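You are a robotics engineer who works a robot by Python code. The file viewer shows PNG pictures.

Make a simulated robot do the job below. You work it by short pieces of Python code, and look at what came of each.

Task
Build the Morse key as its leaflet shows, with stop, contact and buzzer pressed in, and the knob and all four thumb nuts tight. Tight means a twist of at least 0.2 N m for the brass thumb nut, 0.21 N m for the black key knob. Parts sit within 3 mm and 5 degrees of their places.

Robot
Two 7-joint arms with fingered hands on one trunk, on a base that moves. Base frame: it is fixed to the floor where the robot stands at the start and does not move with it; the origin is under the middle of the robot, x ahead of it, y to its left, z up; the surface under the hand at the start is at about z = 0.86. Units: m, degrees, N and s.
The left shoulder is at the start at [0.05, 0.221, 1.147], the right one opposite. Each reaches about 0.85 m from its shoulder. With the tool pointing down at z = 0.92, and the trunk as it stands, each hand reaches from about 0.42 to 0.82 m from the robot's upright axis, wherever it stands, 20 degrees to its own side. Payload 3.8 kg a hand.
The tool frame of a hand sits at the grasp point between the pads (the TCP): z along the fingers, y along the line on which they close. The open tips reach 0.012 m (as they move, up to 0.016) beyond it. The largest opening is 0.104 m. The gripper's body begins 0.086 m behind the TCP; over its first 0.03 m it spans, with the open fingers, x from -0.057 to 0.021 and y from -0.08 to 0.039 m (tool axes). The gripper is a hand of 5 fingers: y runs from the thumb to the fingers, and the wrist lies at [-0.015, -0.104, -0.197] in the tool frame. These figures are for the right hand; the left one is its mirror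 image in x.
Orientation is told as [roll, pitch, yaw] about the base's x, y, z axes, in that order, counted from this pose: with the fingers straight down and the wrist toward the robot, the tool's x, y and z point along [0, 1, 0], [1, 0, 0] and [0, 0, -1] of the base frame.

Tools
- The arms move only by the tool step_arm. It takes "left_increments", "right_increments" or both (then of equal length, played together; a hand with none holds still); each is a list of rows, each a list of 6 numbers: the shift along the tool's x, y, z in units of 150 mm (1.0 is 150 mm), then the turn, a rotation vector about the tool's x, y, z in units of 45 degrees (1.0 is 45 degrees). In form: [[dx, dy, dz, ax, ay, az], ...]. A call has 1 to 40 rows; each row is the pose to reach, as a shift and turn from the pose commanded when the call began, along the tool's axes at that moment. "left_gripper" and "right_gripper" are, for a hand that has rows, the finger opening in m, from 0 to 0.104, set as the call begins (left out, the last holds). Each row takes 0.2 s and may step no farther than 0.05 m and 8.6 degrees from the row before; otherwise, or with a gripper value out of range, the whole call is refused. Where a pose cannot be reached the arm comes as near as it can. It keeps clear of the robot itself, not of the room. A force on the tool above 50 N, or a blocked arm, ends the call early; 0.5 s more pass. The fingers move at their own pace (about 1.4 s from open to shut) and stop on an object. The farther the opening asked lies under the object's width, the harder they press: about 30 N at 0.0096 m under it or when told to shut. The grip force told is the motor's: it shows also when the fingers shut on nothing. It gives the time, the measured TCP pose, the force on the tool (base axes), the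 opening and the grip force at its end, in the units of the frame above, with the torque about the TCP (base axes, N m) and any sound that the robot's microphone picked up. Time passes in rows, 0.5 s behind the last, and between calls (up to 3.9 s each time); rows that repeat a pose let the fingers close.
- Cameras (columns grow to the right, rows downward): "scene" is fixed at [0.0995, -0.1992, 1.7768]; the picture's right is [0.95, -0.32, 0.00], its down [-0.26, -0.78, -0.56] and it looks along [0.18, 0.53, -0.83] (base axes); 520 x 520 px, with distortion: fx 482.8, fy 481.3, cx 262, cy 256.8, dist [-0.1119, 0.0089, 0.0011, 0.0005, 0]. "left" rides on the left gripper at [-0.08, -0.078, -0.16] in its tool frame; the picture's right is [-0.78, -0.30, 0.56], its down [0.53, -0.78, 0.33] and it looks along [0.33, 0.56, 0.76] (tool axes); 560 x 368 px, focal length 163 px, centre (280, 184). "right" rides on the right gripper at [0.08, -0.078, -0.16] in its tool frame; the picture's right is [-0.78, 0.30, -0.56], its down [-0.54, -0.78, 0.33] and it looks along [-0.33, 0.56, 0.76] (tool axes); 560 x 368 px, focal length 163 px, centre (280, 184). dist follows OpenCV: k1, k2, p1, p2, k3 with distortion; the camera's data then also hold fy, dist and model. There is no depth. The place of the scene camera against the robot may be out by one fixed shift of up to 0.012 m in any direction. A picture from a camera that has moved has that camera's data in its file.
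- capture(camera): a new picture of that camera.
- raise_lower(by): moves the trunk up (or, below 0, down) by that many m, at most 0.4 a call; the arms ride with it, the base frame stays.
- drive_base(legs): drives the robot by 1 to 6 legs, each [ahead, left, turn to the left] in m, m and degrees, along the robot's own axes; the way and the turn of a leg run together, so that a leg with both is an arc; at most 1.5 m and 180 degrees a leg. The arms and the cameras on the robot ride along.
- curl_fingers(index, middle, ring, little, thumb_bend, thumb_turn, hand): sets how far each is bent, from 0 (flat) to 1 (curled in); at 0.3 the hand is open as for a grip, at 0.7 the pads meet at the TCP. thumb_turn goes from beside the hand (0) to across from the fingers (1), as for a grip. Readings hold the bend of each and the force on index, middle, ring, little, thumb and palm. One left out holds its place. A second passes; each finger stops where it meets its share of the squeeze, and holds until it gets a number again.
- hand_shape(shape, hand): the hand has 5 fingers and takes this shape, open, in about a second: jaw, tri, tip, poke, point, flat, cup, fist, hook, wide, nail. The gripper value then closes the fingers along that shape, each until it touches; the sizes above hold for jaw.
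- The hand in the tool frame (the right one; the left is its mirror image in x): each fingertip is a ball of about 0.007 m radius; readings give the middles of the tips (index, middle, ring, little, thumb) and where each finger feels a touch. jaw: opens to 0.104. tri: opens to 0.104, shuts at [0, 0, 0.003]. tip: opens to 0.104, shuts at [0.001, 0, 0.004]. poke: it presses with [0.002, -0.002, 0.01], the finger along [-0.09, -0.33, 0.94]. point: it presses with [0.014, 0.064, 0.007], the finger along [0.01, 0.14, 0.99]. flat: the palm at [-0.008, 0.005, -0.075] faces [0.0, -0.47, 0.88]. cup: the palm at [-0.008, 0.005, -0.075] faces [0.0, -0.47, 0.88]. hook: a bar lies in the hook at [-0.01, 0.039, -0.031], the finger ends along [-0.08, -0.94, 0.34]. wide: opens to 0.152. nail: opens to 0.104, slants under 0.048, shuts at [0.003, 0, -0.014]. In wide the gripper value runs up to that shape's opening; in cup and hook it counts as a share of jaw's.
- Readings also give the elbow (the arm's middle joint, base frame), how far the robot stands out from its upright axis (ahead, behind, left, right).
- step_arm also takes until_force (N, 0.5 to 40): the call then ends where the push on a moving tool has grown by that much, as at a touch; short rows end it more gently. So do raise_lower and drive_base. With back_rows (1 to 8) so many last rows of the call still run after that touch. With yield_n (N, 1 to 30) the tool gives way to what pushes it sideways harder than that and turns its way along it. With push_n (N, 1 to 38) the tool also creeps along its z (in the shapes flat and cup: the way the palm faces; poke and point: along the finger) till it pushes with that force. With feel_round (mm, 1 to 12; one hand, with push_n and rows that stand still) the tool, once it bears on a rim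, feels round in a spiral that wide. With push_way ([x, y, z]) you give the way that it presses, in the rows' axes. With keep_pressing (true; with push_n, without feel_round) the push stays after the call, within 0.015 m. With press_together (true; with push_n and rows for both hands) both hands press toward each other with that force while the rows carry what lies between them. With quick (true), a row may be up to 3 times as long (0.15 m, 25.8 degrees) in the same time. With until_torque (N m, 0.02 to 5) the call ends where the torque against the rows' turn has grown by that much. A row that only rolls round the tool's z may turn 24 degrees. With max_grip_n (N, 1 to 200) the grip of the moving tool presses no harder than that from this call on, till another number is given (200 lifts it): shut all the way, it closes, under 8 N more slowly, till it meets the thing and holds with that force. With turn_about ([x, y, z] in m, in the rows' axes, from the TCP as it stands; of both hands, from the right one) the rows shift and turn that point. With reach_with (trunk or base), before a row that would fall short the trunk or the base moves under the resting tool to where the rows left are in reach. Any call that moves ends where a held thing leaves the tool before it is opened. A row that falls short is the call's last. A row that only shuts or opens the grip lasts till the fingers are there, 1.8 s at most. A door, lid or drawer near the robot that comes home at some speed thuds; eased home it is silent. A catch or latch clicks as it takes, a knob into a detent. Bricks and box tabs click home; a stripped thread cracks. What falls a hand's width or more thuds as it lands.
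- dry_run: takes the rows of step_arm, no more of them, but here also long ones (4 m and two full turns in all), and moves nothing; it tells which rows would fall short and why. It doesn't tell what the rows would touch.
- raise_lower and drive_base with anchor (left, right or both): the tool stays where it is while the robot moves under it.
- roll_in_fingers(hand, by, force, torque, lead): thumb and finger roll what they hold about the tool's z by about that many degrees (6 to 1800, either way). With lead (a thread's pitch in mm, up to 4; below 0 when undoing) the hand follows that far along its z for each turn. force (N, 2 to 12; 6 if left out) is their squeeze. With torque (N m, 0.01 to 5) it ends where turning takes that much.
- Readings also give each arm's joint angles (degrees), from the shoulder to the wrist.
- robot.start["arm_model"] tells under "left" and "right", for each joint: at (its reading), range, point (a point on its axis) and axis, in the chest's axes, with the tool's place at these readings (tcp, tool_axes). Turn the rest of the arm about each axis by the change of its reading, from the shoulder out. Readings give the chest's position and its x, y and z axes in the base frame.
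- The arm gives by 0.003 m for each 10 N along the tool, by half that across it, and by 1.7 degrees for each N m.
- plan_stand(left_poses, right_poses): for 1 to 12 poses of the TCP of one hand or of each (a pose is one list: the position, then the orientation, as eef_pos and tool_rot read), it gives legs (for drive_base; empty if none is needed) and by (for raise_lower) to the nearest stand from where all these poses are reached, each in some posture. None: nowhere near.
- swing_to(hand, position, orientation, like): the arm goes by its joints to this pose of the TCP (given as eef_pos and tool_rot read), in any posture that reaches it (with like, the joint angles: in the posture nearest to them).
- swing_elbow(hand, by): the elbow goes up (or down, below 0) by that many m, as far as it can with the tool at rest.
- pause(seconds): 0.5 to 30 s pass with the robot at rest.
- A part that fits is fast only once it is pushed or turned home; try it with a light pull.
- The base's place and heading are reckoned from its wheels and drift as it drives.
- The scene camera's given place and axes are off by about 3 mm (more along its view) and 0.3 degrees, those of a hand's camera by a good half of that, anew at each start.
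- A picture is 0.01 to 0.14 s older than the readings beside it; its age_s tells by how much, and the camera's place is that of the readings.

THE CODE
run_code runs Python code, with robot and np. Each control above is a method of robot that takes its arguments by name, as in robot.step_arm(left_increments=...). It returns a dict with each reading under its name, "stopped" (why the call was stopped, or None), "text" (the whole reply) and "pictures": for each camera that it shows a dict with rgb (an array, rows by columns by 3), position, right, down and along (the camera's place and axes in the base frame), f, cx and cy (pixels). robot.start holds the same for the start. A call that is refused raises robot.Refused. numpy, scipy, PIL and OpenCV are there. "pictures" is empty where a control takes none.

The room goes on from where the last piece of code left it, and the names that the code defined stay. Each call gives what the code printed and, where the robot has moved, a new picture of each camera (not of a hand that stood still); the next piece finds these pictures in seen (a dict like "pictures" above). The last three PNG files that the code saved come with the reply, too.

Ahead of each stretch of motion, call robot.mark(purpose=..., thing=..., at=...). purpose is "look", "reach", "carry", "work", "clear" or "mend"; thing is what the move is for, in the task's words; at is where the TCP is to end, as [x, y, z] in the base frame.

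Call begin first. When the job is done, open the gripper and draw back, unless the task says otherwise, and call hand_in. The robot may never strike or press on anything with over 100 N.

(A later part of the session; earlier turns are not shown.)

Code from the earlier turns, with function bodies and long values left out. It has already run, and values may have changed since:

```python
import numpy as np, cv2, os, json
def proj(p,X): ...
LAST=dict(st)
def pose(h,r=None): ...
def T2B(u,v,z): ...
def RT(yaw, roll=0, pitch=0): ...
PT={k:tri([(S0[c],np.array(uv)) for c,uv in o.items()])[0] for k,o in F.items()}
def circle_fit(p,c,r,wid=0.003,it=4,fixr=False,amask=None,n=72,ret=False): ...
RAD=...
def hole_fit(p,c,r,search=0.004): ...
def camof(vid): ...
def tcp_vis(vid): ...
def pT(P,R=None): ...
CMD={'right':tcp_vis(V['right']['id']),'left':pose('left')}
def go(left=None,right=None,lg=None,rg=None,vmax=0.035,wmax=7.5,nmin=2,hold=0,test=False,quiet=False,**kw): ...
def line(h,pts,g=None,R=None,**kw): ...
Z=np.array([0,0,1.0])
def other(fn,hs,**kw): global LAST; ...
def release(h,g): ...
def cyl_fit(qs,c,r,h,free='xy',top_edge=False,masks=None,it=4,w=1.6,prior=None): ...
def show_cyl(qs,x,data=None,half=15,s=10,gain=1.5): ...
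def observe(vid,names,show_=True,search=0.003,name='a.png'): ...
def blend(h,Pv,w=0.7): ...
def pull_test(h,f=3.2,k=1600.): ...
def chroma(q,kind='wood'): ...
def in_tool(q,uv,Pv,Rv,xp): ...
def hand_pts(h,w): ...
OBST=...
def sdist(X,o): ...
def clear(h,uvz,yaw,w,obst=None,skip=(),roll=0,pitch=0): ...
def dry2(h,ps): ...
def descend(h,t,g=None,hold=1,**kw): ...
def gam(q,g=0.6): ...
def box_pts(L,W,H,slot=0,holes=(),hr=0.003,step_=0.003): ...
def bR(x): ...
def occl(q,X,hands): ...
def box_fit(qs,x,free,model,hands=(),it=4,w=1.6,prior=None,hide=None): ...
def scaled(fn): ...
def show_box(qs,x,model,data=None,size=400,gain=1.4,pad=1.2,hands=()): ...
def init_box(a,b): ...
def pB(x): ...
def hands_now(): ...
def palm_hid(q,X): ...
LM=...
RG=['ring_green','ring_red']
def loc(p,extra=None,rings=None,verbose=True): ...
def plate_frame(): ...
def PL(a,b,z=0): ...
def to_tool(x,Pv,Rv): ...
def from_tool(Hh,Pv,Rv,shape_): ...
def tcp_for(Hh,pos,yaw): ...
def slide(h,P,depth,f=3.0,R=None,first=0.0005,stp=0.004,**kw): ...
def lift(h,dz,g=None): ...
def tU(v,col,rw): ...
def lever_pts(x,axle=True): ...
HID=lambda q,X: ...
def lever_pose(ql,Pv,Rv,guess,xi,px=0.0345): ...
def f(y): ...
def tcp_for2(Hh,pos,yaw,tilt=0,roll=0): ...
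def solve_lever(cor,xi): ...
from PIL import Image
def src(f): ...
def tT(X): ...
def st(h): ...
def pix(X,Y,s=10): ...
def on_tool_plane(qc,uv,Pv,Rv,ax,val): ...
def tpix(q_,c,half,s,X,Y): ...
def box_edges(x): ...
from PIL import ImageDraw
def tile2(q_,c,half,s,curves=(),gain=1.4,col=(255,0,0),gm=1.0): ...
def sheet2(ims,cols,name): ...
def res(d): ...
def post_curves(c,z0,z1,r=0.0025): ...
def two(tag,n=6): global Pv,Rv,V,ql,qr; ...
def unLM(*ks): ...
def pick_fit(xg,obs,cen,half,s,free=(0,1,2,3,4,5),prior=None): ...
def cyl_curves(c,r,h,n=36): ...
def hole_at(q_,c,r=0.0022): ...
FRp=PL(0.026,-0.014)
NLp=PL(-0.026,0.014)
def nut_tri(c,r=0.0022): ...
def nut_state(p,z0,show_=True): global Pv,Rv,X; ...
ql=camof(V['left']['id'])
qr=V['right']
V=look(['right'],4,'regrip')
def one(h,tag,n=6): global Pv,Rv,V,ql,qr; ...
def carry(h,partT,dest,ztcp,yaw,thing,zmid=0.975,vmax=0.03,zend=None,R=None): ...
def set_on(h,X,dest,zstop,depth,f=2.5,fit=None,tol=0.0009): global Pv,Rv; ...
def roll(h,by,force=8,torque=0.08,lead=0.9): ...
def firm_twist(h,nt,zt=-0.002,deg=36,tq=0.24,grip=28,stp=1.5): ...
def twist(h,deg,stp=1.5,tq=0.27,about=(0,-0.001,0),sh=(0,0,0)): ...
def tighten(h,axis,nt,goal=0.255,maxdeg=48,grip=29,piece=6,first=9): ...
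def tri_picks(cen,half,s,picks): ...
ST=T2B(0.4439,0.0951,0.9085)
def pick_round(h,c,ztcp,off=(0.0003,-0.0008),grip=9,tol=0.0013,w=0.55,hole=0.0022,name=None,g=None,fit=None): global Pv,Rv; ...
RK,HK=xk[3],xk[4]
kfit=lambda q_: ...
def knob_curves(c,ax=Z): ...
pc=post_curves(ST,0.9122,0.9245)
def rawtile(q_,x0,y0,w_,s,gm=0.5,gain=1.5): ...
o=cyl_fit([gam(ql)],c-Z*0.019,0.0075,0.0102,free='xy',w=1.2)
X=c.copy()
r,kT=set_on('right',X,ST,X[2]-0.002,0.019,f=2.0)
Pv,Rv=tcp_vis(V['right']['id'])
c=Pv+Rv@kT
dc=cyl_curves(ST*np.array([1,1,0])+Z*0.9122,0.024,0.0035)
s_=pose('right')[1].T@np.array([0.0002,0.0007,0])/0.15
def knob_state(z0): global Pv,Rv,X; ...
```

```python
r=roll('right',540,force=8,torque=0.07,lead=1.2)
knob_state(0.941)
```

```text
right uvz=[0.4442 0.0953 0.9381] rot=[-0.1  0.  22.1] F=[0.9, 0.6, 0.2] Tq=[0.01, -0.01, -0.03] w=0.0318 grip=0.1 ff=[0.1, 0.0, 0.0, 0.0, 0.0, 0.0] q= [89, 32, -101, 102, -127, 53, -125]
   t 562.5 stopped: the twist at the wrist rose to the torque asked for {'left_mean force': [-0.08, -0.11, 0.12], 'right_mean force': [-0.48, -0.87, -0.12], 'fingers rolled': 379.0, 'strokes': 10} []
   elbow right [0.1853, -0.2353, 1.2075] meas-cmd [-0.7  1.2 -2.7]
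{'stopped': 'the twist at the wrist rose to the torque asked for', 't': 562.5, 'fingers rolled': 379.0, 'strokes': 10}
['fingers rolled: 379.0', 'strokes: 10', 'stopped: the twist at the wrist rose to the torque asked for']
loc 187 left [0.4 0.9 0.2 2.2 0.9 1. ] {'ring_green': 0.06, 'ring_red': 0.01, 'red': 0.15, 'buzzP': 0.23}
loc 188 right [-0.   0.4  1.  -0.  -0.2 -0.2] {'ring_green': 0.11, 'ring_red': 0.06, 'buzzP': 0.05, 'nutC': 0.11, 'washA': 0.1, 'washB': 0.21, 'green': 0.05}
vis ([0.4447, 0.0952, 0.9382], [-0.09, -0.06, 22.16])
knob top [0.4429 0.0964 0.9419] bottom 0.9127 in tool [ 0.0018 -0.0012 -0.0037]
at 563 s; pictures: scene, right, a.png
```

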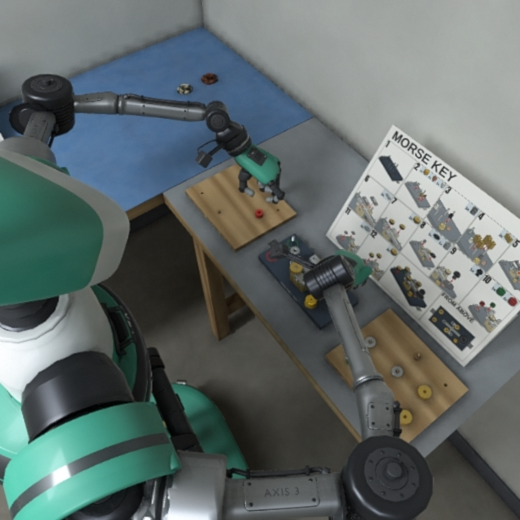

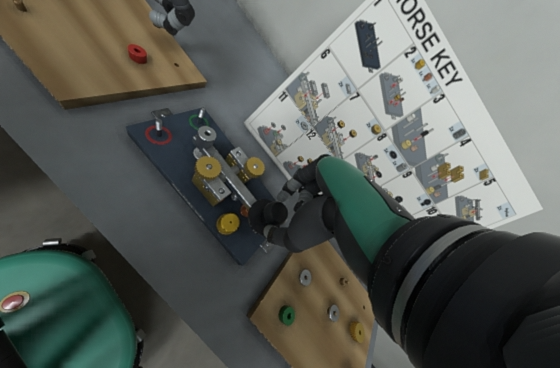

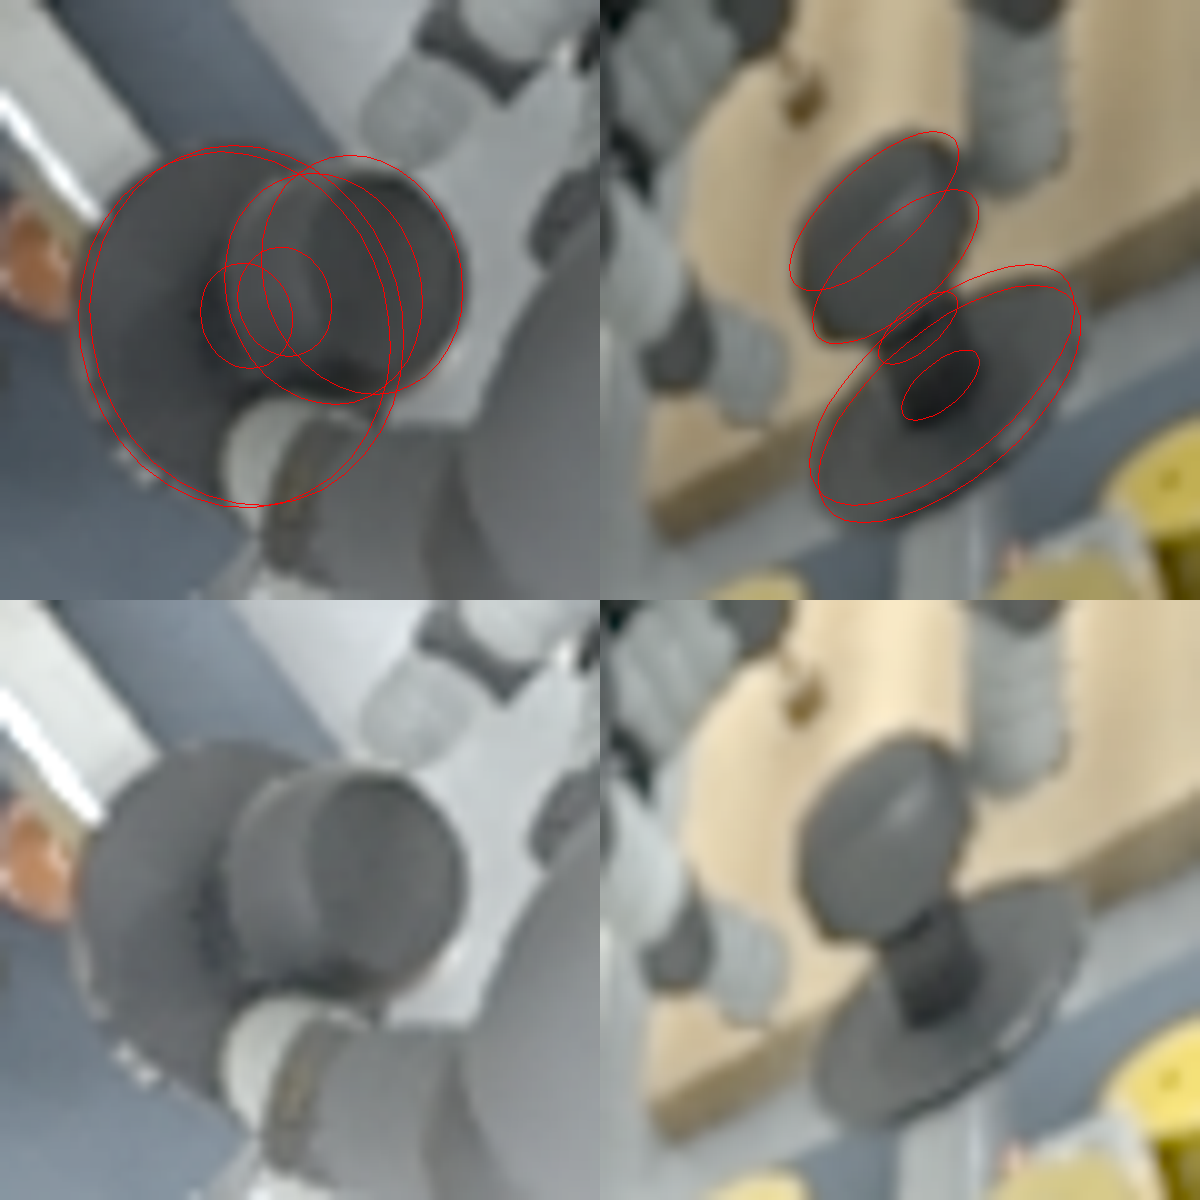

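```python
Xk=X.copy(); Xk[:2]=T2B(0.4427,0.0960,0)[:2]
def centre_on(h,Xn,want,tol=(0.0009,0.0013,0.0011)):
    nt=Rv.T@(Xn-Pv); e=nt-np.array(want)
    if np.any(np.abs(e)>np.array(tol)):
        CMD[h]=(Pv,pose(h)[1]); line(h,[Pv+Rv@(0.75*e)])
        one(h,'centred',4); nt=Rv.T@(Xn-Pv)
    print('in tool',np.round(nt,4)); return nt
nt=centre_on('right',Xk,(0.0003,0.0008,-0.0032))
if abs(nt[0]-0.0003)<0.0016 and nt[1]>-0.0012 and -0.005<nt[2]<-0.0018:
    o=tighten('right',Xk,nt,goal=0.27,maxdeg=50)
```

```text
right uvz=[0.443  0.0962 0.9399] rot=[-0.1  0.  22.1] F=[-0.5, -0.4, -0.4] Tq=[-0.03, 0.02, 0.01] w=0.0330 grip=0.0 ff=[0.0, 0.1, 0.0, 0.0, 0.1, 0.1] q= [89, 32, -101, 103, -127, 53, -125]
   t 563.1 stopped: None {} []
   meas-cmd mm [0.3 0.8 1.3]
loc 189 right [-1.  -0.1  1.3 -0.9 -1.3 -0.1] {'ring_green': 0.1, 'ring_red': 0.07, 'red': 0.04, 'buzzP': 0.04, 'nutC': 0.12, 'washA': 0.12, 'washB': 0.17, 'green': 0.53}
vis ([0.4425, 0.0956, 0.939], [-0.09, -0.06, 22.19])
in tool [ 0.0002  0.0004 -0.0029]
right uvz=[0.4424 0.096  0.9389] rot=[-0.1  0.  22.1] F=[-1.5, 0.5, 0.2] Tq=[0.01, 0.0, 0.06] w=0.0271 grip=28.6 ff=[20.8, 0.0, 0.0, 0.1, 21.3, 0.1] q= [89, 32, -101, 103, -127, 53, -125]
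   t 564.0 stopped: None {'left_mean force': [-0.02, 0.17, 0.2], 'right_mean force': [-0.2, -0.08, -0.2], 'right_touch': [[-0.0003, 0.016, 0.0029], None, None, None, [0.0003, -0.0135, 0.0033]]} []
   meas-cmd mm [-0.3  0.7  0.3]
{'right_wrist_force': [-1.5, 0.5, 0.2], 'right_width': 0.0271, 'right_gripper_force': 28.6, 'right_finger forces': [20.8, 0.0, 0.0, 0.1, 21.3, 0.1], 'right_fingertips': [[-0.0002, 0.0199, 0.003], [-0.009, -0.0039, -0.0497], [-0.0248, -0.0077, -0.058], [-0.0361, -0.0074, -0.0639], [-0.0009, -0.0178, 0.0029]], 'right_touch': [[-0.0003, 0.016, 0.0029], None, None, None, [0.0003, -0.0135, 0.0033]]}
9.0 tq 0.159 rel [-0.2  1.7] F [ 0.6 -2.1  0. ] ff 26.7 26.7 tips [ 1.9 19.7  3.1] [ -2.2 -18.6   2.3] touch [0.0016, 0.0153, 0.0026] [-0.0019, -0.0127, 0.002] None None
14.5 tq 0.138 rel [0.2 1.3] F [ 1.6 -0.6  0.1] ff 29.1 27.2 tips [ 2.9 19.7  4.2] [ -3.5 -17.1   2.3] touch [0.0024, 0.0175, 0.0042] [-0.0027, -0.0133, 0.0026] None None
20.4 tq 0.271 rel [0.9 0.7] F [0.3 1.6 0. ] ff 27.0 25.7 tips [ 1.7 20.2  3.2] [ -1.8 -17.6   1.7] touch [0.0023, 0.0154, 0.0035] [-0.0009, -0.0128, 0.0016] None None
at 568 s; pictures: scene, right
```

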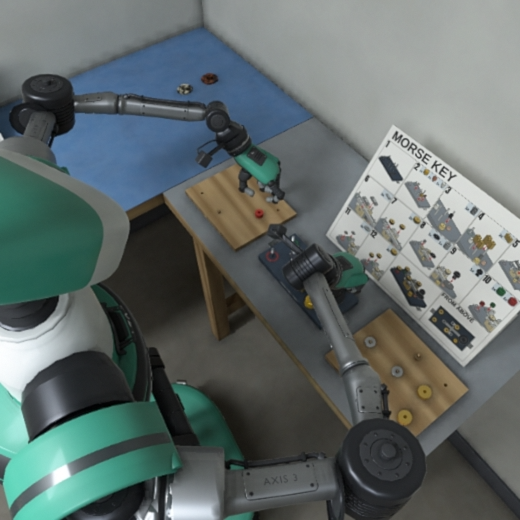

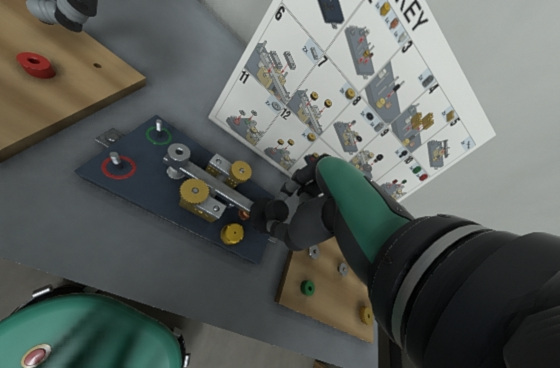

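```python
r=other(robot.pause,['right'],seconds=0.5)
print(LAST['right_torque'], st('right'))
```

```text
right uvz=[0.4421 0.0953 0.9394] rot=[0.1 0.  1.7] F=[0.4, 1.8, -0.1] Tq=[0.04, -0.04, 0.24] w=0.0236 grip=28.7 ff=[26.8, 0.1, 0.0, 0.0, 26.0, 0.0] q= [88, 28, -99, 104, -135, 68, -102]
   t 568.5 stopped: None {'left_mean force': [0.09, 0.08, 0.07], 'right_mean force': [0.18, 0.91, -0.52], 'right_touch': [[0.0015, 0.015, 0.003], None, None, None, [-0.0012, -0.0132, 0.0016]]} []
   elbow right [0.1953, -0.2158, 1.1981] meas-cmd [ 0.1 -0.1  0. ]
[0.04, -0.04, 0.24] {'right_wrist_force': [0.4, 1.8, -0.1], 'right_width': 0.0236, 'right_gripper_force': 28.7, 'right_finger forces': [26.8, 0.1, 0.0, 0.0, 26.0, 0.0], 'right_fingertips': [[0.0017, 0.0202, 0.0032], [-0.0097, -0.0034, -0.0581], [-0.025, -0.005, -0.0654], [-0.0367, -0.0052, -0.07], [-0.0018, -0.0176, 0.0017]], 'right_touch': [[0.0015, 0.015, 0.003], None, None, None, [-0.0012, -0.0132, 0.0016]]}
at 569 s; pictures: scene
```

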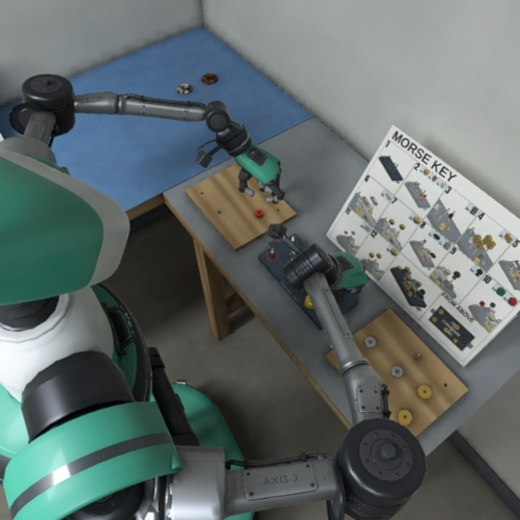

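```python
def nudge_twist(h,deg,y=0.0005):
    n=max(1,int(round(deg/1.5))); rows=[[0,0,0,0,0,deg*(i+1)/n/45] for i in range(n)]
    r=other(robot.step_arm,[h],**{h+'_increments':rows},turn_about=[0,y,0]); CMD[h]=pose(h)
    print(LAST[h+'_torque'],st(h)); return r
r=nudge_twist('right',3.0)
```

```text
right uvz=[0.4421 0.0957 0.9393] rot=[ 0.1  0.  -1.3] F=[0.1, 1.0, -0.6] Tq=[0.0, 0.01, 0.3] w=0.0234 grip=29.3 ff=[26.5, 0.1, 0.0, 0.0, 25.8, 0.1] q= [88, 27, -99, 103, -135, 70, -99]
   t 569.7 stopped: None {'right_touch': [[0.0018, 0.0167, 0.0034], None, None, None, [-0.0013, -0.0131, 0.003]]} []
   elbow right [0.198, -0.209, 1.1967] meas-cmd [ 0.1  0.3 -0.1]
[0.0, 0.01, 0.3] {'right_wrist_force': [0.1, 1.0, -0.6], 'right_width': 0.0234, 'right_gripper_force': 29.3, 'right_finger forces': [26.5, 0.1, 0.0, 0.0, 25.8, 0.1], 'right_fingertips': [[-0.0002, 0.0198, 0.0031], [-0.0097, -0.0034, -0.0581], [-0.025, -0.005, -0.0654], [-0.0367, -0.0052, -0.07], [0.0, -0.0185, 0.0026]], 'right_touch': [[0.0018, 0.0167, 0.0034], None, None, None, [-0.0013, -0.0131, 0.003]]}
at 570 s; pictures: scene, right
```

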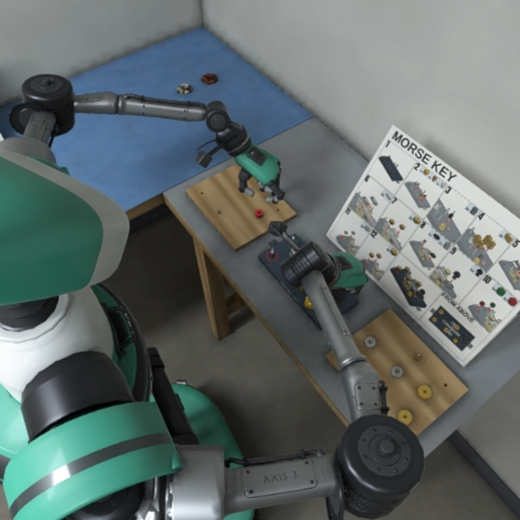

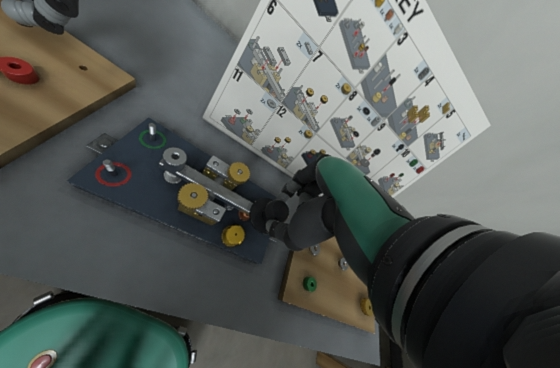

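```python
OBST['knob']=('c',0.4427,0.096,0.015,0.912,0.945)
TG=PT['termG'].copy(); TRd=PT['termR'].copy(); print(tT(TG),tT(TRd), tT(PT['ring_green']), tT(PT['ring_red']))
for nm,T_,sk in (('G',TG,'tG'),('R',TRd,'tR')):
    c=tT(T_)
    for z in (0.9025,0.894,0.888):
        for yaw in (-30,-15,0,15,30,45):
            print(nm,z,yaw,clear('right',(c[0],c[1],z),yaw,0.032,obst=OBST,skip=(sk,))[:2])
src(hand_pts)
```

```text
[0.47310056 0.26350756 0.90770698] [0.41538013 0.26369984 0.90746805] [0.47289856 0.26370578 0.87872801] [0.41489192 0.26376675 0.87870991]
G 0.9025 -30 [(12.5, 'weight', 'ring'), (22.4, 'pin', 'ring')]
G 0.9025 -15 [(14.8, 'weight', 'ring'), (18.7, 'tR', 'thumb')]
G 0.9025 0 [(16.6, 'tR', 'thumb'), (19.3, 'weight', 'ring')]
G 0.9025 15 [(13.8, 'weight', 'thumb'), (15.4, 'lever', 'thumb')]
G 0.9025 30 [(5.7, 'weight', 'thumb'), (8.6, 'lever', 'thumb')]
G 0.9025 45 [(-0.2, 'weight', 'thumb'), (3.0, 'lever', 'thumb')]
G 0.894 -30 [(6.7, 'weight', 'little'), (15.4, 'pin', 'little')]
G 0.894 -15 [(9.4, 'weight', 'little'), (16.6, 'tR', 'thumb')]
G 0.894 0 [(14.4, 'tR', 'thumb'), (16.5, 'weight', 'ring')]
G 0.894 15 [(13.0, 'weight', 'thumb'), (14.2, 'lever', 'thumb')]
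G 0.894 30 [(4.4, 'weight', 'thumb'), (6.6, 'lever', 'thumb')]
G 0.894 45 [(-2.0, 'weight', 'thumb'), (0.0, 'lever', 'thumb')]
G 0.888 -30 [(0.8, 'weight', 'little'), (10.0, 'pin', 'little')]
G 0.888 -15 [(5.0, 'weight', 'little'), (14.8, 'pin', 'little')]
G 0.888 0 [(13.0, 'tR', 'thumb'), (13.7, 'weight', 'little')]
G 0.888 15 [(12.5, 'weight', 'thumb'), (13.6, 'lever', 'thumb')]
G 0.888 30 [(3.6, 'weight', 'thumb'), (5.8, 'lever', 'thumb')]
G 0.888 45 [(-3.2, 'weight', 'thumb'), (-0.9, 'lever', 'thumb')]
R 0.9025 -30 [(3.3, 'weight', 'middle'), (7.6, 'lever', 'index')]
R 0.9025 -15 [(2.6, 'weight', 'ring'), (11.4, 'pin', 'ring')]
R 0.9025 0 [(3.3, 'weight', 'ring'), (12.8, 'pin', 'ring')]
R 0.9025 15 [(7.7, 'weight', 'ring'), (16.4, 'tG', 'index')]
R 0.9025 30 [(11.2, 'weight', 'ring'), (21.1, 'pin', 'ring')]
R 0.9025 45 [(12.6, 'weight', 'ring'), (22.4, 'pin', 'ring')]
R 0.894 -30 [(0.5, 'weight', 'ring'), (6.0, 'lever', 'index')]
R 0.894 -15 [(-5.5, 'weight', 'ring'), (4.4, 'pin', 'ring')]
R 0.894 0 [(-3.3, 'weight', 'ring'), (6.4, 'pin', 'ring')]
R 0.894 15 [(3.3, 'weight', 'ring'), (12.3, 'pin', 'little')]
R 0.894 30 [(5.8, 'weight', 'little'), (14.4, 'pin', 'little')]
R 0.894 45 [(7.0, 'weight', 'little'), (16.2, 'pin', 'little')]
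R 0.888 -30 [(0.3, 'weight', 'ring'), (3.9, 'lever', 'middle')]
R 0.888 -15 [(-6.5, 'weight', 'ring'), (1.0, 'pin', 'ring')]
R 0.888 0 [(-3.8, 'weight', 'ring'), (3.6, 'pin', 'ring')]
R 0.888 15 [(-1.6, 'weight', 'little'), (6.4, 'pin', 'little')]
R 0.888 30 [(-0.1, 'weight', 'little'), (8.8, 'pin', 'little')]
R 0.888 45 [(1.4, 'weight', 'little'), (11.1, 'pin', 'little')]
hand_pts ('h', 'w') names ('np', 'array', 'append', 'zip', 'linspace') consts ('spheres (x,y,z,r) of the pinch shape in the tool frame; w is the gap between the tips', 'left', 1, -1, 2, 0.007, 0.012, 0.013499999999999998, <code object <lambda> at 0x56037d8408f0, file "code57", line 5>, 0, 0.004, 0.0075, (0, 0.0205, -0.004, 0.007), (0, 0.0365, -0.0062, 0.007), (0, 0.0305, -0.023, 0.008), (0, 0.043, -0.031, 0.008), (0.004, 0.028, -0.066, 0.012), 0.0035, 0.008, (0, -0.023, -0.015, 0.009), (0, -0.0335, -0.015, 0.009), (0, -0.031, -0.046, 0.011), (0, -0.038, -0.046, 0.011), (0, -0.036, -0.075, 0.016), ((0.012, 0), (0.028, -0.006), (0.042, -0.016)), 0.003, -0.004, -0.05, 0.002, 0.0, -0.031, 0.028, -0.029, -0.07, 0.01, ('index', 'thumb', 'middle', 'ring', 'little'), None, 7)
at 570 s; pictures: none, as the robot has not moved
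```

```python
TG=T2B(0.4730,0.2636,0.8787); TRd=T2B(0.4151,0.2637,0.8787)
def goto_tray(h,name,yaw,zh,g,thing,zup=0.975,zgrip=0.888,vmax=0.04):
    c=tT(CMD[h][0]); R0=CMD[h][1]; t=tT(PT[name]); d=(t-c)[:2]; d/=np.linalg.norm(d)
    robot.mark(purpose='reach',thing=thing,at=list(T2B(t[0],t[1],zgrip)))
    wp=[(T2B(c[0],c[1],max(c[2]+0.032,zup-0.02)),R0),(T2B(c[0]+0.02*d[0],c[1]+0.02*d[1],zup+0.005),R0),(T2B(t[0]-0.02*d[0],t[1]-0.02*d[1],zup-0.005),RT(yaw)),(T2B(t[0],t[1],zh),RT(yaw))]
    return go(**{h:wp,h[0]+'g':g},vmax=vmax,hold=1)
robot.mark(purpose='clear',thing='knob',at=list(CMD['right'][0]+Z*0.03))
release('right',0.04)
CMD['right']=pose('right')
r=goto_tray('right','green',6,0.908,None,'green collar',zup=0.975)
two('over green',8)
Pv,Rv=tcp_vis(V['right']['id']); print('vis',pT(Pv,Rv))
hf=hole_fit(qr,PT['green'],0.003); print(tT(hf[1]),tT(PT['green']))
cen=ST*np.array([1,1,0])+Z*0.922
sheet2([tile2(q_,cen,50,6,gm=0.6,gain=1.4) for q_ in (qr,ql)]+[tile2(qr,PT['green'],30,10,cyl_curves(PT['green'],0.010,0.011))],2,'a.png')
```

```text
right uvz=[0.4419 0.0949 0.9399] rot=[ 0.1 -0.1 -1.7] F=[-0.8, -0.5, 0.1] Tq=[0.0, -0.02, -0.01] w=0.0415 grip=0.0 ff=[0.1, 0.0, 0.0, 0.0, 0.0, 0.0] q= [88, 27, -99, 103, -135, 71, -98]
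   t 571.2 stopped: None {'left_mean force': [0.26, -0.14, -0.07], 'right_mean force': [-0.09, 0.63, -0.7]} []
   meas-cmd mm [-0.2 -0.8  0.6]
right uvz=[ 0.3923 -0.0292  0.9079] rot=[0.1 0.1 5.9] F=[-0.5, 0.8, -0.2] Tq=[0.05, 0.0, 0.01] w=0.0413 grip=0.1 ff=[0.1, 0.0, 0.1, 0.1, 0.0, 0.0] q= [85, 54, -103, 118, -140, 57, -112]
   t 573.2 stopped: None {} []
   meas-cmd mm [ 0.9 -1.2 -0.1]
loc 190 left [0.4 0.9 0.1 2.1 1.  1. ] {'ring_green': 0.09, 'ring_red': 0.05, 'red': 0.14, 'buzzP': 0.24}
loc 191 right [-0.6  0.4  0.7 -1.  -1.2  0. ] {'ring_red': 0.0, 'buzzP': 0.02, 'nutD': 0.04, 'green': 0.02}
vis ([0.3923, -0.0292, 0.9082], [0.04, 0.04, 5.95])
[ 0.39142677 -0.02793746  0.88612284] [ 0.39144185 -0.02791191  0.88612284]
at 573 s; pictures: scene, right, a.png
```

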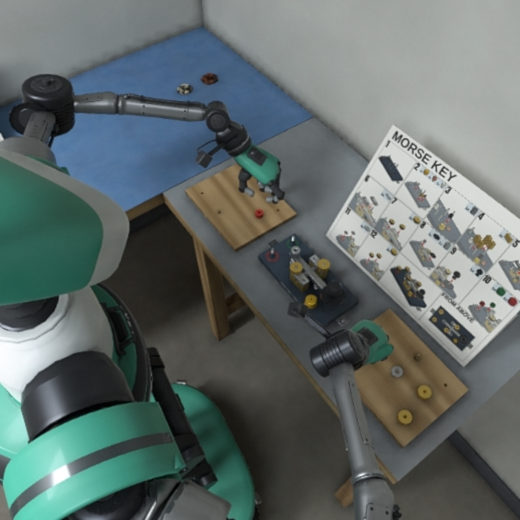

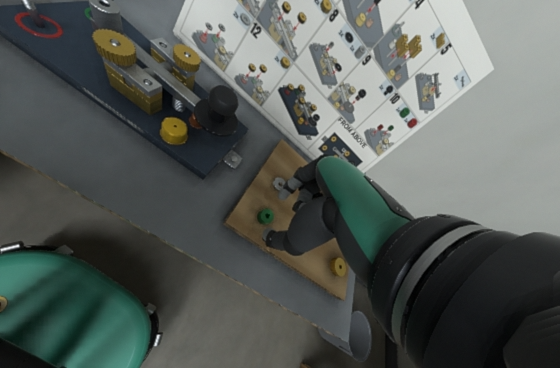

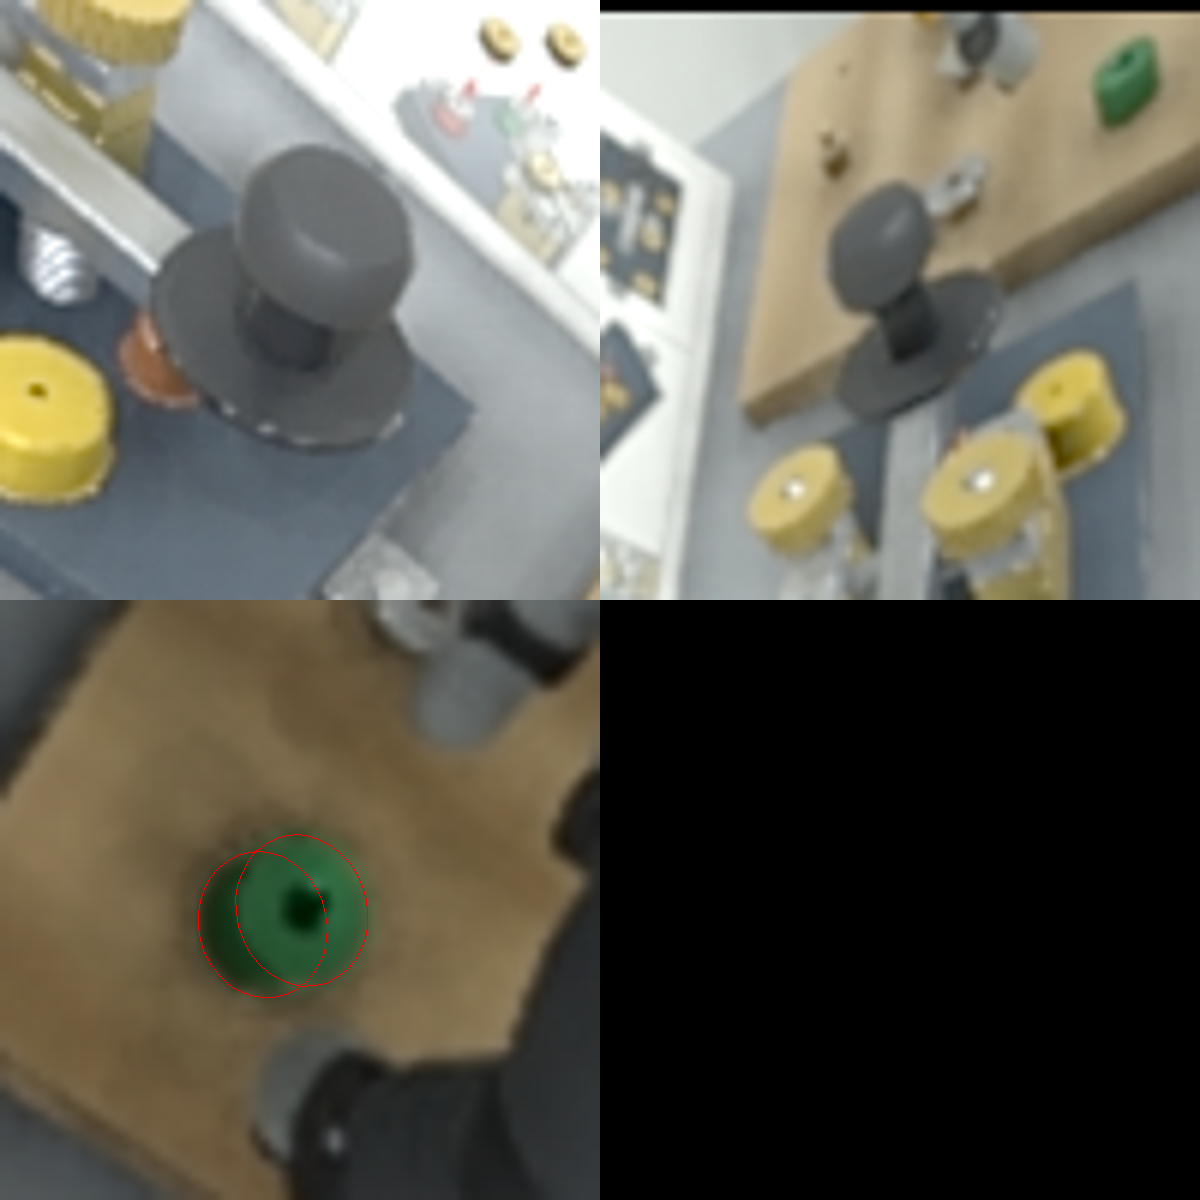

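```python
for k,p in (('nutFR',FRp),('nutNL',NLp)):
    c=p.copy(); c[2]=0.928
    o=cyl_fit([camof(i) for i in (182,184,186,188,177,181,172,169,191)],c,0.013,0.010,free='xyz',top_edge=True,w=1.2); PT[k]=o[0][:3].copy(); RAD[k]=0.013; print(k,np.round(tT(PT[k]),4))
    print([np.round((np.ravel(circle_fit(camof(i),PT[k],0.013,fixr=True)[0])-np.ravel(proj(camof(i),PT[k]))),2) for i in (182,186,177,172,191)])
print(LM, RG)
gT,cc=pick_round('right',PT['green'].copy(),0.8868,off=(0.0003,-0.0003),grip=5,tol=0.0011,w=0.6,hole=0.003,name='green',g=0.031)
sheet2([tile2(qr,cc,28,11,cyl_curves(cc,0.010,0.011),gain=1.7)],1,'a.png')
```

```text
nutFR [0.4701 0.1576 0.928 ]
[array([0.09, 0.09]), array([ 0.14, -0.02]), array([ 0.26, -0.01]), array([ 0.09, -0.09]), array([-0.29, -0.23])]
nutNL [0.4182 0.1858 0.928 ]
[array([0.03, 0.07]), array([0.25, 0.15]), array([-0.14,  0.23]), array([0.15, 0.03]), array([-0.54, -0.27])]
['red', 'buzzP', 'nutC', 'nutD', 'washA', 'washB', 'green'] ['ring_green', 'ring_red']
right uvz=[ 0.392  -0.0283  0.8867] rot=[0.1 0.1 5.9] F=[0.3, 0.1, 0.1] Tq=[-0.01, -0.02, 0.01] w=0.0325 grip=0.0 ff=[0.0, 0.0, 0.1, 0.0, 0.0, 0.0] q= [82, 53, -104, 117, -143, 55, -110]
   t 574.5 stopped: None {} []
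   meas-cmd mm [ 0.3 -0.2 -0.1]
loc 192 right [ 0.3  0.8  0.  -1.1 -0.4  0.1] {'buzzP': 0.08}
vis ([0.3912, -0.028, 0.8861], [0.05, 0.06, 5.97])
in tool [-0.0001  0.0004 -0.    ]
right uvz=[ 0.3922 -0.0285  0.8869] rot=[0.  0.1 5.9] F=[-0.8, -0.1, 0.7] Tq=[0.05, 0.0, 0.0] w=0.0186 grip=5.0 ff=[3.0, 0.1, 0.1, 0.0, 3.0, 0.0] q= [82, 53, -104, 117, -143, 55, -110]
   t 575.8 stopped: None {'left_mean force': [-0.1, 0.1, -0.05], 'right_mean force': [-0.16, -0.18, 0.32], 'right_touch': [[0.001, 0.0084, 0.003], None, None, None, [-0.0017, -0.0093, 0.0028]]} []
   meas-cmd mm [ 0.4 -0.3  0.1]
{'right_wrist_force': [-0.8, -0.1, 0.7], 'right_width': 0.0186, 'right_gripper_force': 5.0, 'right_finger forces': [3.0, 0.1, 0.1, 0.0, 3.0, 0.0], 'right_fingertips': [[-0.0003, 0.0137, 0.0042], [-0.008, -0.0041, -0.049], [-0.0246, -0.0073, -0.0568], [-0.0359, -0.0078, -0.0626], [0.0005, -0.0161, 0.0019]], 'right_touch': [[0.001, 0.0084, 0.003], None, None, None, [-0.0017, -0.0093, 0.0028]]}
loc 193 right [ 0.3  0.6 -0.  -1.4  0.  -0.4] {'buzzP': 0.07}
vis ([0.3915, -0.0281, 0.8864], [-0.0, 0.04, 5.97])
in tool [-0.0002 -0.      0.0003]
at 576 s; pictures: scene, right, a.png
```

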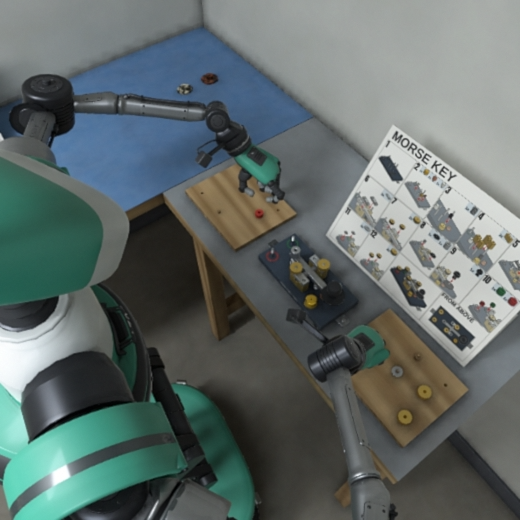

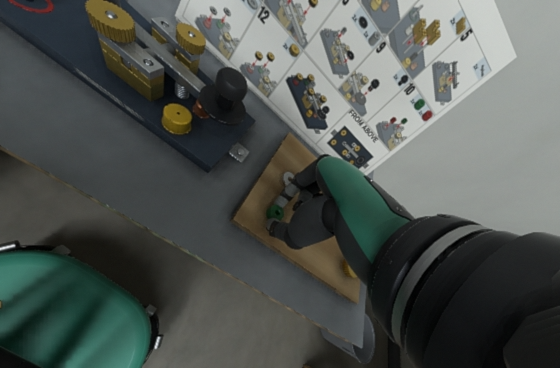

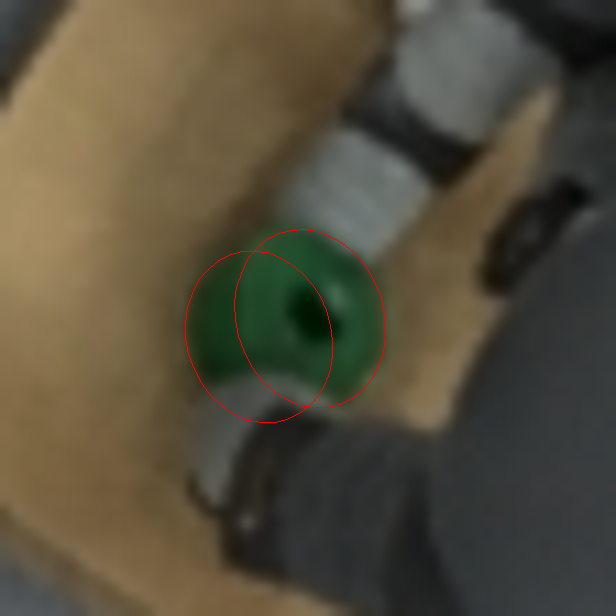

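```python
for k in ('nutFR','nutNL'):
    if k not in LM: LM.append(k)
PvG,RvG=Pv.copy(),Rv.copy()
one('left','over red',6)
hf=hole_fit(ql,PT['red'],0.003); print(tT(hf[1]),tT(PT['red']))
cR=PT['red'].copy()
print(dry2('left',[(cR*np.array([1,1,0])+Z*0.87,RT(-45)),(cR*np.array([1,1,0])+Z*0.93,RT(-45)),(TRd+Z*0.04,RT(15)),(TRd-Z*0.006,RT(15))]))
robot.mark(purpose='reach',thing='red collar',at=list(cR*np.array([1,1,0])+Z*0.87))
CMD['left']=(CMD['left'][0],pose('left')[1])
rT,cc=pick_round('left',cR,0.8702,off=(-0.0026,-0.0006),grip=7,tol=0.0012,w=0.7,hole=0.003,name='red',g=0.031)
sheet2([tile2(ql,cc,28,11,cyl_curves(cc,0.010,0.011),gain=1.7)],1,'a.png')
```

```text
loc 194 left [0.3 0.9 0.2 2.1 0.9 0.8] {'ring_green': 0.03, 'ring_red': 0.01, 'red': 0.09, 'buzzP': 0.31, 'nutFR': 0.21, 'nutNL': 0.16}
vis ([0.4662, 0.3792, 0.9305], [-0.1, 0.1, -60.04])
[0.46195826 0.37985642 0.88635833] [0.462037   0.37995181 0.88635833]
['every row is in reach']
left uvz=[0.4654 0.3797 0.8691] rot=[ -0.2   0.1 -60.1] F=[0.7, 0.6, -1.0] Tq=[0.01, 0.01, 0.0] w=0.0294 grip=0.0 ff=[0.0, 0.1, 0.0, 0.0, 0.1, 0.1] q= [68, 71, -87, 94, 106, -40, -43]
   t 577.9 stopped: None {'right_touch': [[0.0012, 0.0084, 0.0031], None, None, None, [-0.0013, -0.0093, 0.0029]]} []
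   meas-cmd mm [ 0.8 -1.  -1.1]
loc 195 left [ 0.5  0.3 -0.4  1.1  0.9  0.7] {'ring_green': 0.0, 'ring_red': 0.03, 'buzzP': 0.4, 'nutFR': 0.16, 'nutNL': 0.08}
vis ([0.4656, 0.3789, 0.87], [-0.21, 0.08, -60.03])
in tool [-0.0032 -0.0027 -0.0163]
left uvz=[0.4654 0.3798 0.8693] rot=[ -0.1   0.1 -60.1] F=[0.3, 0.2, 0.6] Tq=[-0.03, 0.01, -0.02] w=0.0130 grip=6.9 ff=[6.8, 0.0, 0.1, 0.1, 6.9, 0.1] q= [68, 71, -87, 94, 106, -40, -43]
   t 579.4 stopped: None {'left_mean force': [0.01, 0.12, -0.01], 'left_touch': [[-0.0015, 0.0082, -0.0112], None, None, None, [-0.0011, -0.0106, -0.0132]], 'right_mean force': [-0.11, -0.12, -0.02], 'right_touch': [[0.0002, 0.0087, 0.0031], None, None, None, [-0.0008, -0.0096, 0.0022]]} []
   meas-cmd mm [ 0.8 -0.9 -0.9]
{'left_wrist_force': [0.3, 0.2, 0.6], 'left_width': 0.013, 'left_gripper_force': 6.9, 'left_finger forces': [6.8, 0.0, 0.1, 0.1, 6.9, 0.1], 'left_fingertips': [[-0.0029, 0.0125, -0.0134], [0.0083, -0.0028, -0.0528], [0.0252, -0.0068, -0.0606], [0.0367, -0.0079, -0.0666], [-0.0029, -0.0162, -0.0153]], 'left_touch': [[-0.0015, 0.0082, -0.0112], None, None, None, [-0.0011, -0.0106, -0.0132]]}
loc 196 left [ 0.7  0.2 -0.3  0.8  0.8  0.8] {'ring_green': 0.05, 'ring_red': 0.02, 'buzzP': 0.44, 'nutFR': 0.31, 'nutNL': 0.11}
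vis ([0.4657, 0.3789, 0.87], [-0.15, 0.08, -60.02])
in tool [-0.0034 -0.0015 -0.0163]
at 579 s; pictures: scene, left, a.png
```

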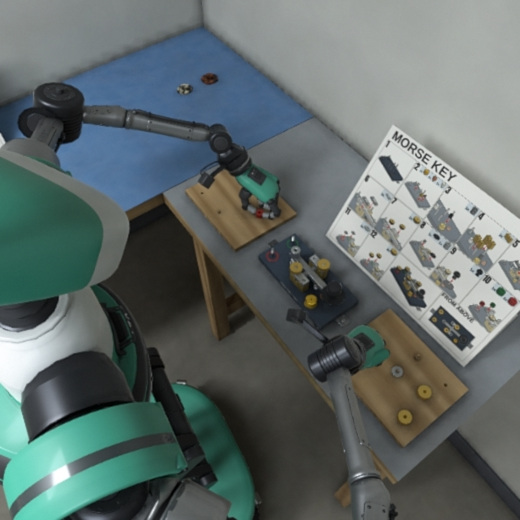

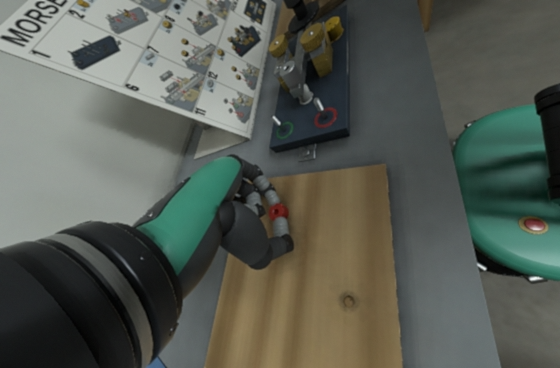

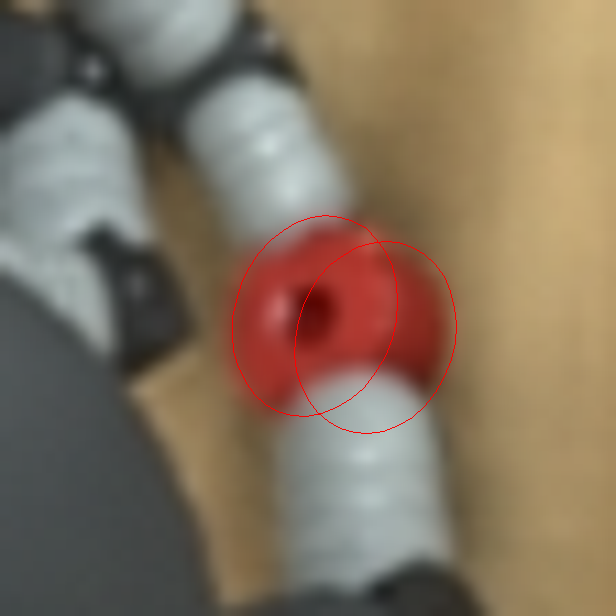

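```python
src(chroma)
def colour_img(q_,kind):
    a_=np.array(q_['rgb'],float); R_,G_,B_=a_[...,0],a_[...,1],a_[...,2]; S=R_+G_+B_+12
    v=(R_-G_)/S if kind=='red' else (G_-R_)/S
    q2=dict(q_); q2['rgb']=np.repeat(np.clip(100+400*v,0,255)[...,None],3,2); return q2
o=cyl_fit([colour_img(ql,'red')],cc,0.010,0.011,free='xy',w=1.3); rT=Rv.T@(o[0][:3]-Pv); print(rT)
CMD['left']=(Pv,pose('left')[1])
r=carry('left',rT,TRd,0.9085,15,'red collar',zmid=0.93,vmax=0.025,zend=0.874)
one('left','red over terminal',6)
c=Pv+Rv@rT
o=cyl_fit([colour_img(ql,'red')],c,0.010,0.011,free='xy',w=1.0); X=o[0][:3]; print(tT(c),tT(X),tT(TRd))
pc=post_curves(TRd,0.8787,0.9076)
sheet2([tile2(ql,c,36,9,cyl_curves(c,0.010,0.011)+pc,gain=1.7),tile2(ql,c,36,9,gain=1.7)],2,'a.png')
```

```text
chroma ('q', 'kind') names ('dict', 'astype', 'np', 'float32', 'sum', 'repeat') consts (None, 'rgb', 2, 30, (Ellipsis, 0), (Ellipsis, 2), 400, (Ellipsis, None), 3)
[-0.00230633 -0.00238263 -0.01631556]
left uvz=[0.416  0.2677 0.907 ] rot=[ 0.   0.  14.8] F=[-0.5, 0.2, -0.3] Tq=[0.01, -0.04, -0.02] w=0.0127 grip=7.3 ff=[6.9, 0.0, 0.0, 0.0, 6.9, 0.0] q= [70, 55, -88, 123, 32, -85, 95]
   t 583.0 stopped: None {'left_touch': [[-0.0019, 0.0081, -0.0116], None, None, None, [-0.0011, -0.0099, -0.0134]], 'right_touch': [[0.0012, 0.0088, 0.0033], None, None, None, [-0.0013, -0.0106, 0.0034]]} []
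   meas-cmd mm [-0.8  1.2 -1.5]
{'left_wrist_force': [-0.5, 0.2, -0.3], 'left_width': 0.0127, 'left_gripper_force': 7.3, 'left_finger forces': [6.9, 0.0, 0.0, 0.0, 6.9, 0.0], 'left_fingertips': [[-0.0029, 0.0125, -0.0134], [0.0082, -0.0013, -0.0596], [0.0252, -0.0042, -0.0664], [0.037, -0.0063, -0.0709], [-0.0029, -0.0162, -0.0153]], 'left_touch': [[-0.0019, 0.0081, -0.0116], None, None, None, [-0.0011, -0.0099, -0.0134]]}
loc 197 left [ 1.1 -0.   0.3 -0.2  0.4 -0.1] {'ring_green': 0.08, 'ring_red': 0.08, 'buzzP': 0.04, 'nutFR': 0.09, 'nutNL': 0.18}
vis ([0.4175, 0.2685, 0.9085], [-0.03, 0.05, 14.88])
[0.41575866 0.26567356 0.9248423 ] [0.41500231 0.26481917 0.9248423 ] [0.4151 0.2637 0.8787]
at 583 s; pictures: scene, left, a.png
```

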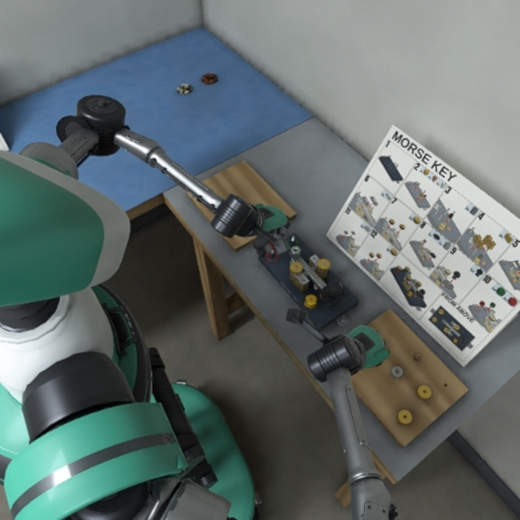

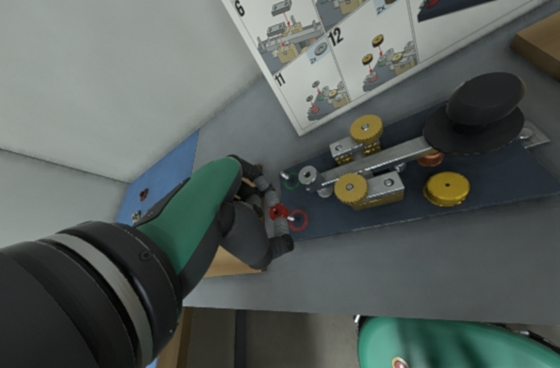

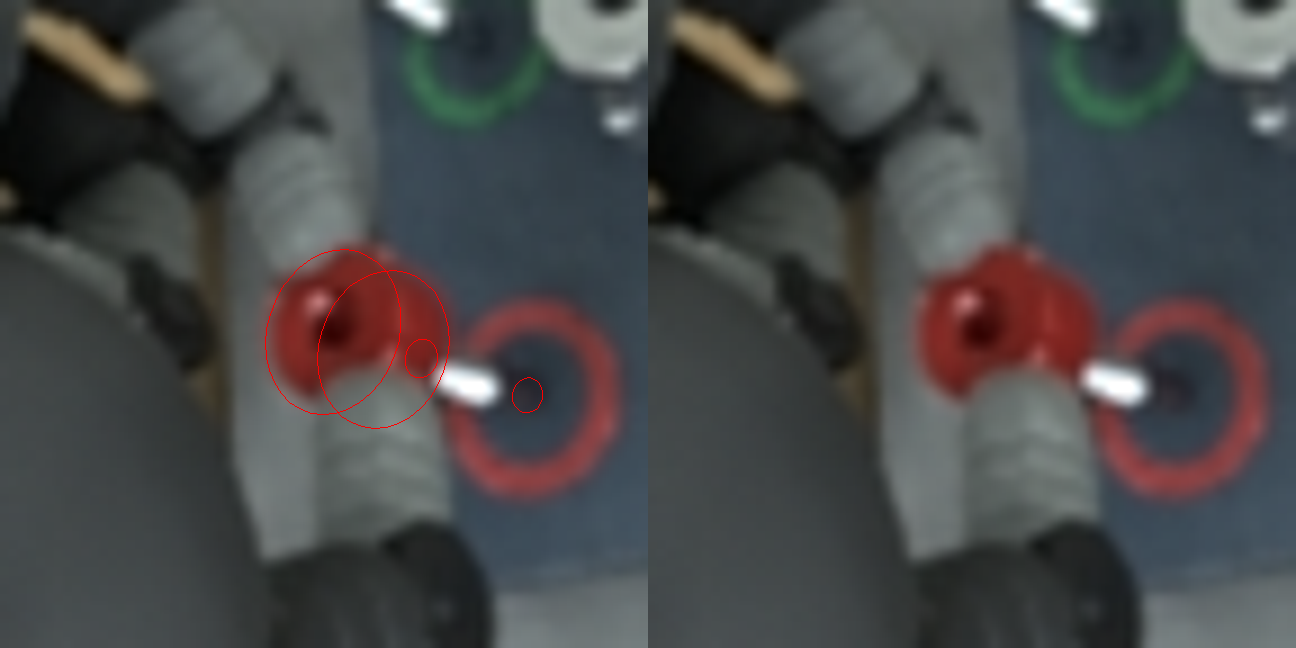

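```python
X=Pv+Rv@np.array([-0.0026,-0.0014,-0.0163])
r,rT=set_on('left',X,TRd,X[2]-0.003,0.036,f=2.0)
one('left','red on terminal',6)
c=Pv+Rv@rT; print(tT(c))
sheet2([tile2(ql,c,36,9,cyl_curves(c,0.010,0.011)+pc,gain=1.7),tile2(ql,c,36,9,gain=1.7)],2,'a.png')
```

```text
left uvz=[0.4151 0.267  0.9043] rot=[-0.1  0.  15.4] F=[-0.2, -0.5, 0.6] Tq=[0.03, 0.02, 0.0] w=0.0127 grip=7.0 ff=[7.0, 0.0, 0.1, 0.1, 6.9, 0.0] q= [70, 54, -88, 123, 32, -86, 96]
   t 583.7 stopped: None {'left_touch': [[-0.0019, 0.0079, -0.011], None, None, None, [-0.0011, -0.01, -0.0136]], 'right_touch': [[0.0011, 0.0084, 0.0028], None, None, None, [-0.0003, -0.0099, 0.0029]]} []
   meas-cmd mm [-0.6  0.5 -1.2]
loc 198 left [ 0.4 -0.6  0.1 -0.1  0.5 -1. ] {'ring_green': 0.07, 'ring_red': 0.15, 'buzzP': 0.07, 'nutFR': 0.14, 'nutNL': 0.22}
vis ([0.4155, 0.2669, 0.9049], [-0.07, 0.02, 15.32])
left to go [ 0.0002 -0.0003 -0.0425]
left uvz=[0.4153 0.2653 0.8894] rot=[-0.1  0.  15.4] F=[-0.3, 0.5, -0.4] Tq=[-0.02, -0.01, 0.01] w=0.0126 grip=6.6 ff=[7.2, 0.1, 0.1, 0.0, 7.3, 0.0] q= [69, 54, -90, 121, 30, -84, 97]
   t 585.8 stopped: stopped in row 8 (left hand): the force on the tool changed by as much as was asked; the commanded pose now lies on the row's line, as far along as the tool got {'left_touch': [[-0.0019, 0.0078, -0.0111], None, None, None, [-0.0003, -0.0096, -0.0119]], 'right_touch': [[0.0012, 0.0101, 0.005], None, None, None, [0.0, -0.009, 0.003]]} []
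   meas-cmd mm [-0.2 -1.6  0. ]
{'left_wrist_force': [-0.3, 0.5, -0.4], 'left_width': 0.0126, 'left_gripper_force': 6.6, 'left_finger forces': [7.2, 0.1, 0.1, 0.0, 7.3, 0.0], 'left_fingertips': [[-0.0029, 0.0125, -0.0134], [0.0082, -0.0013, -0.0596], [0.0252, -0.0042, -0.0664], [0.037, -0.0063, -0.0709], [-0.0029, -0.0162, -0.0153]], 'left_touch': [[-0.0019, 0.0078, -0.0111], None, None, None, [-0.0003, -0.0096, -0.0119]]}
loc 199 left [-0.3  0.3 -0.5  0.2  0.2 -0.6] {'ring_green': 0.24, 'ring_red': 0.01, 'buzzP': 0.12, 'nutFR': 0.13, 'nutNL': 0.24}
vis ([0.4154, 0.2654, 0.8906], [-0.04, 0.02, 15.38])
[0.41477331 0.26257631 0.90685693]
at 586 s; pictures: scene, right, left, a.png
```

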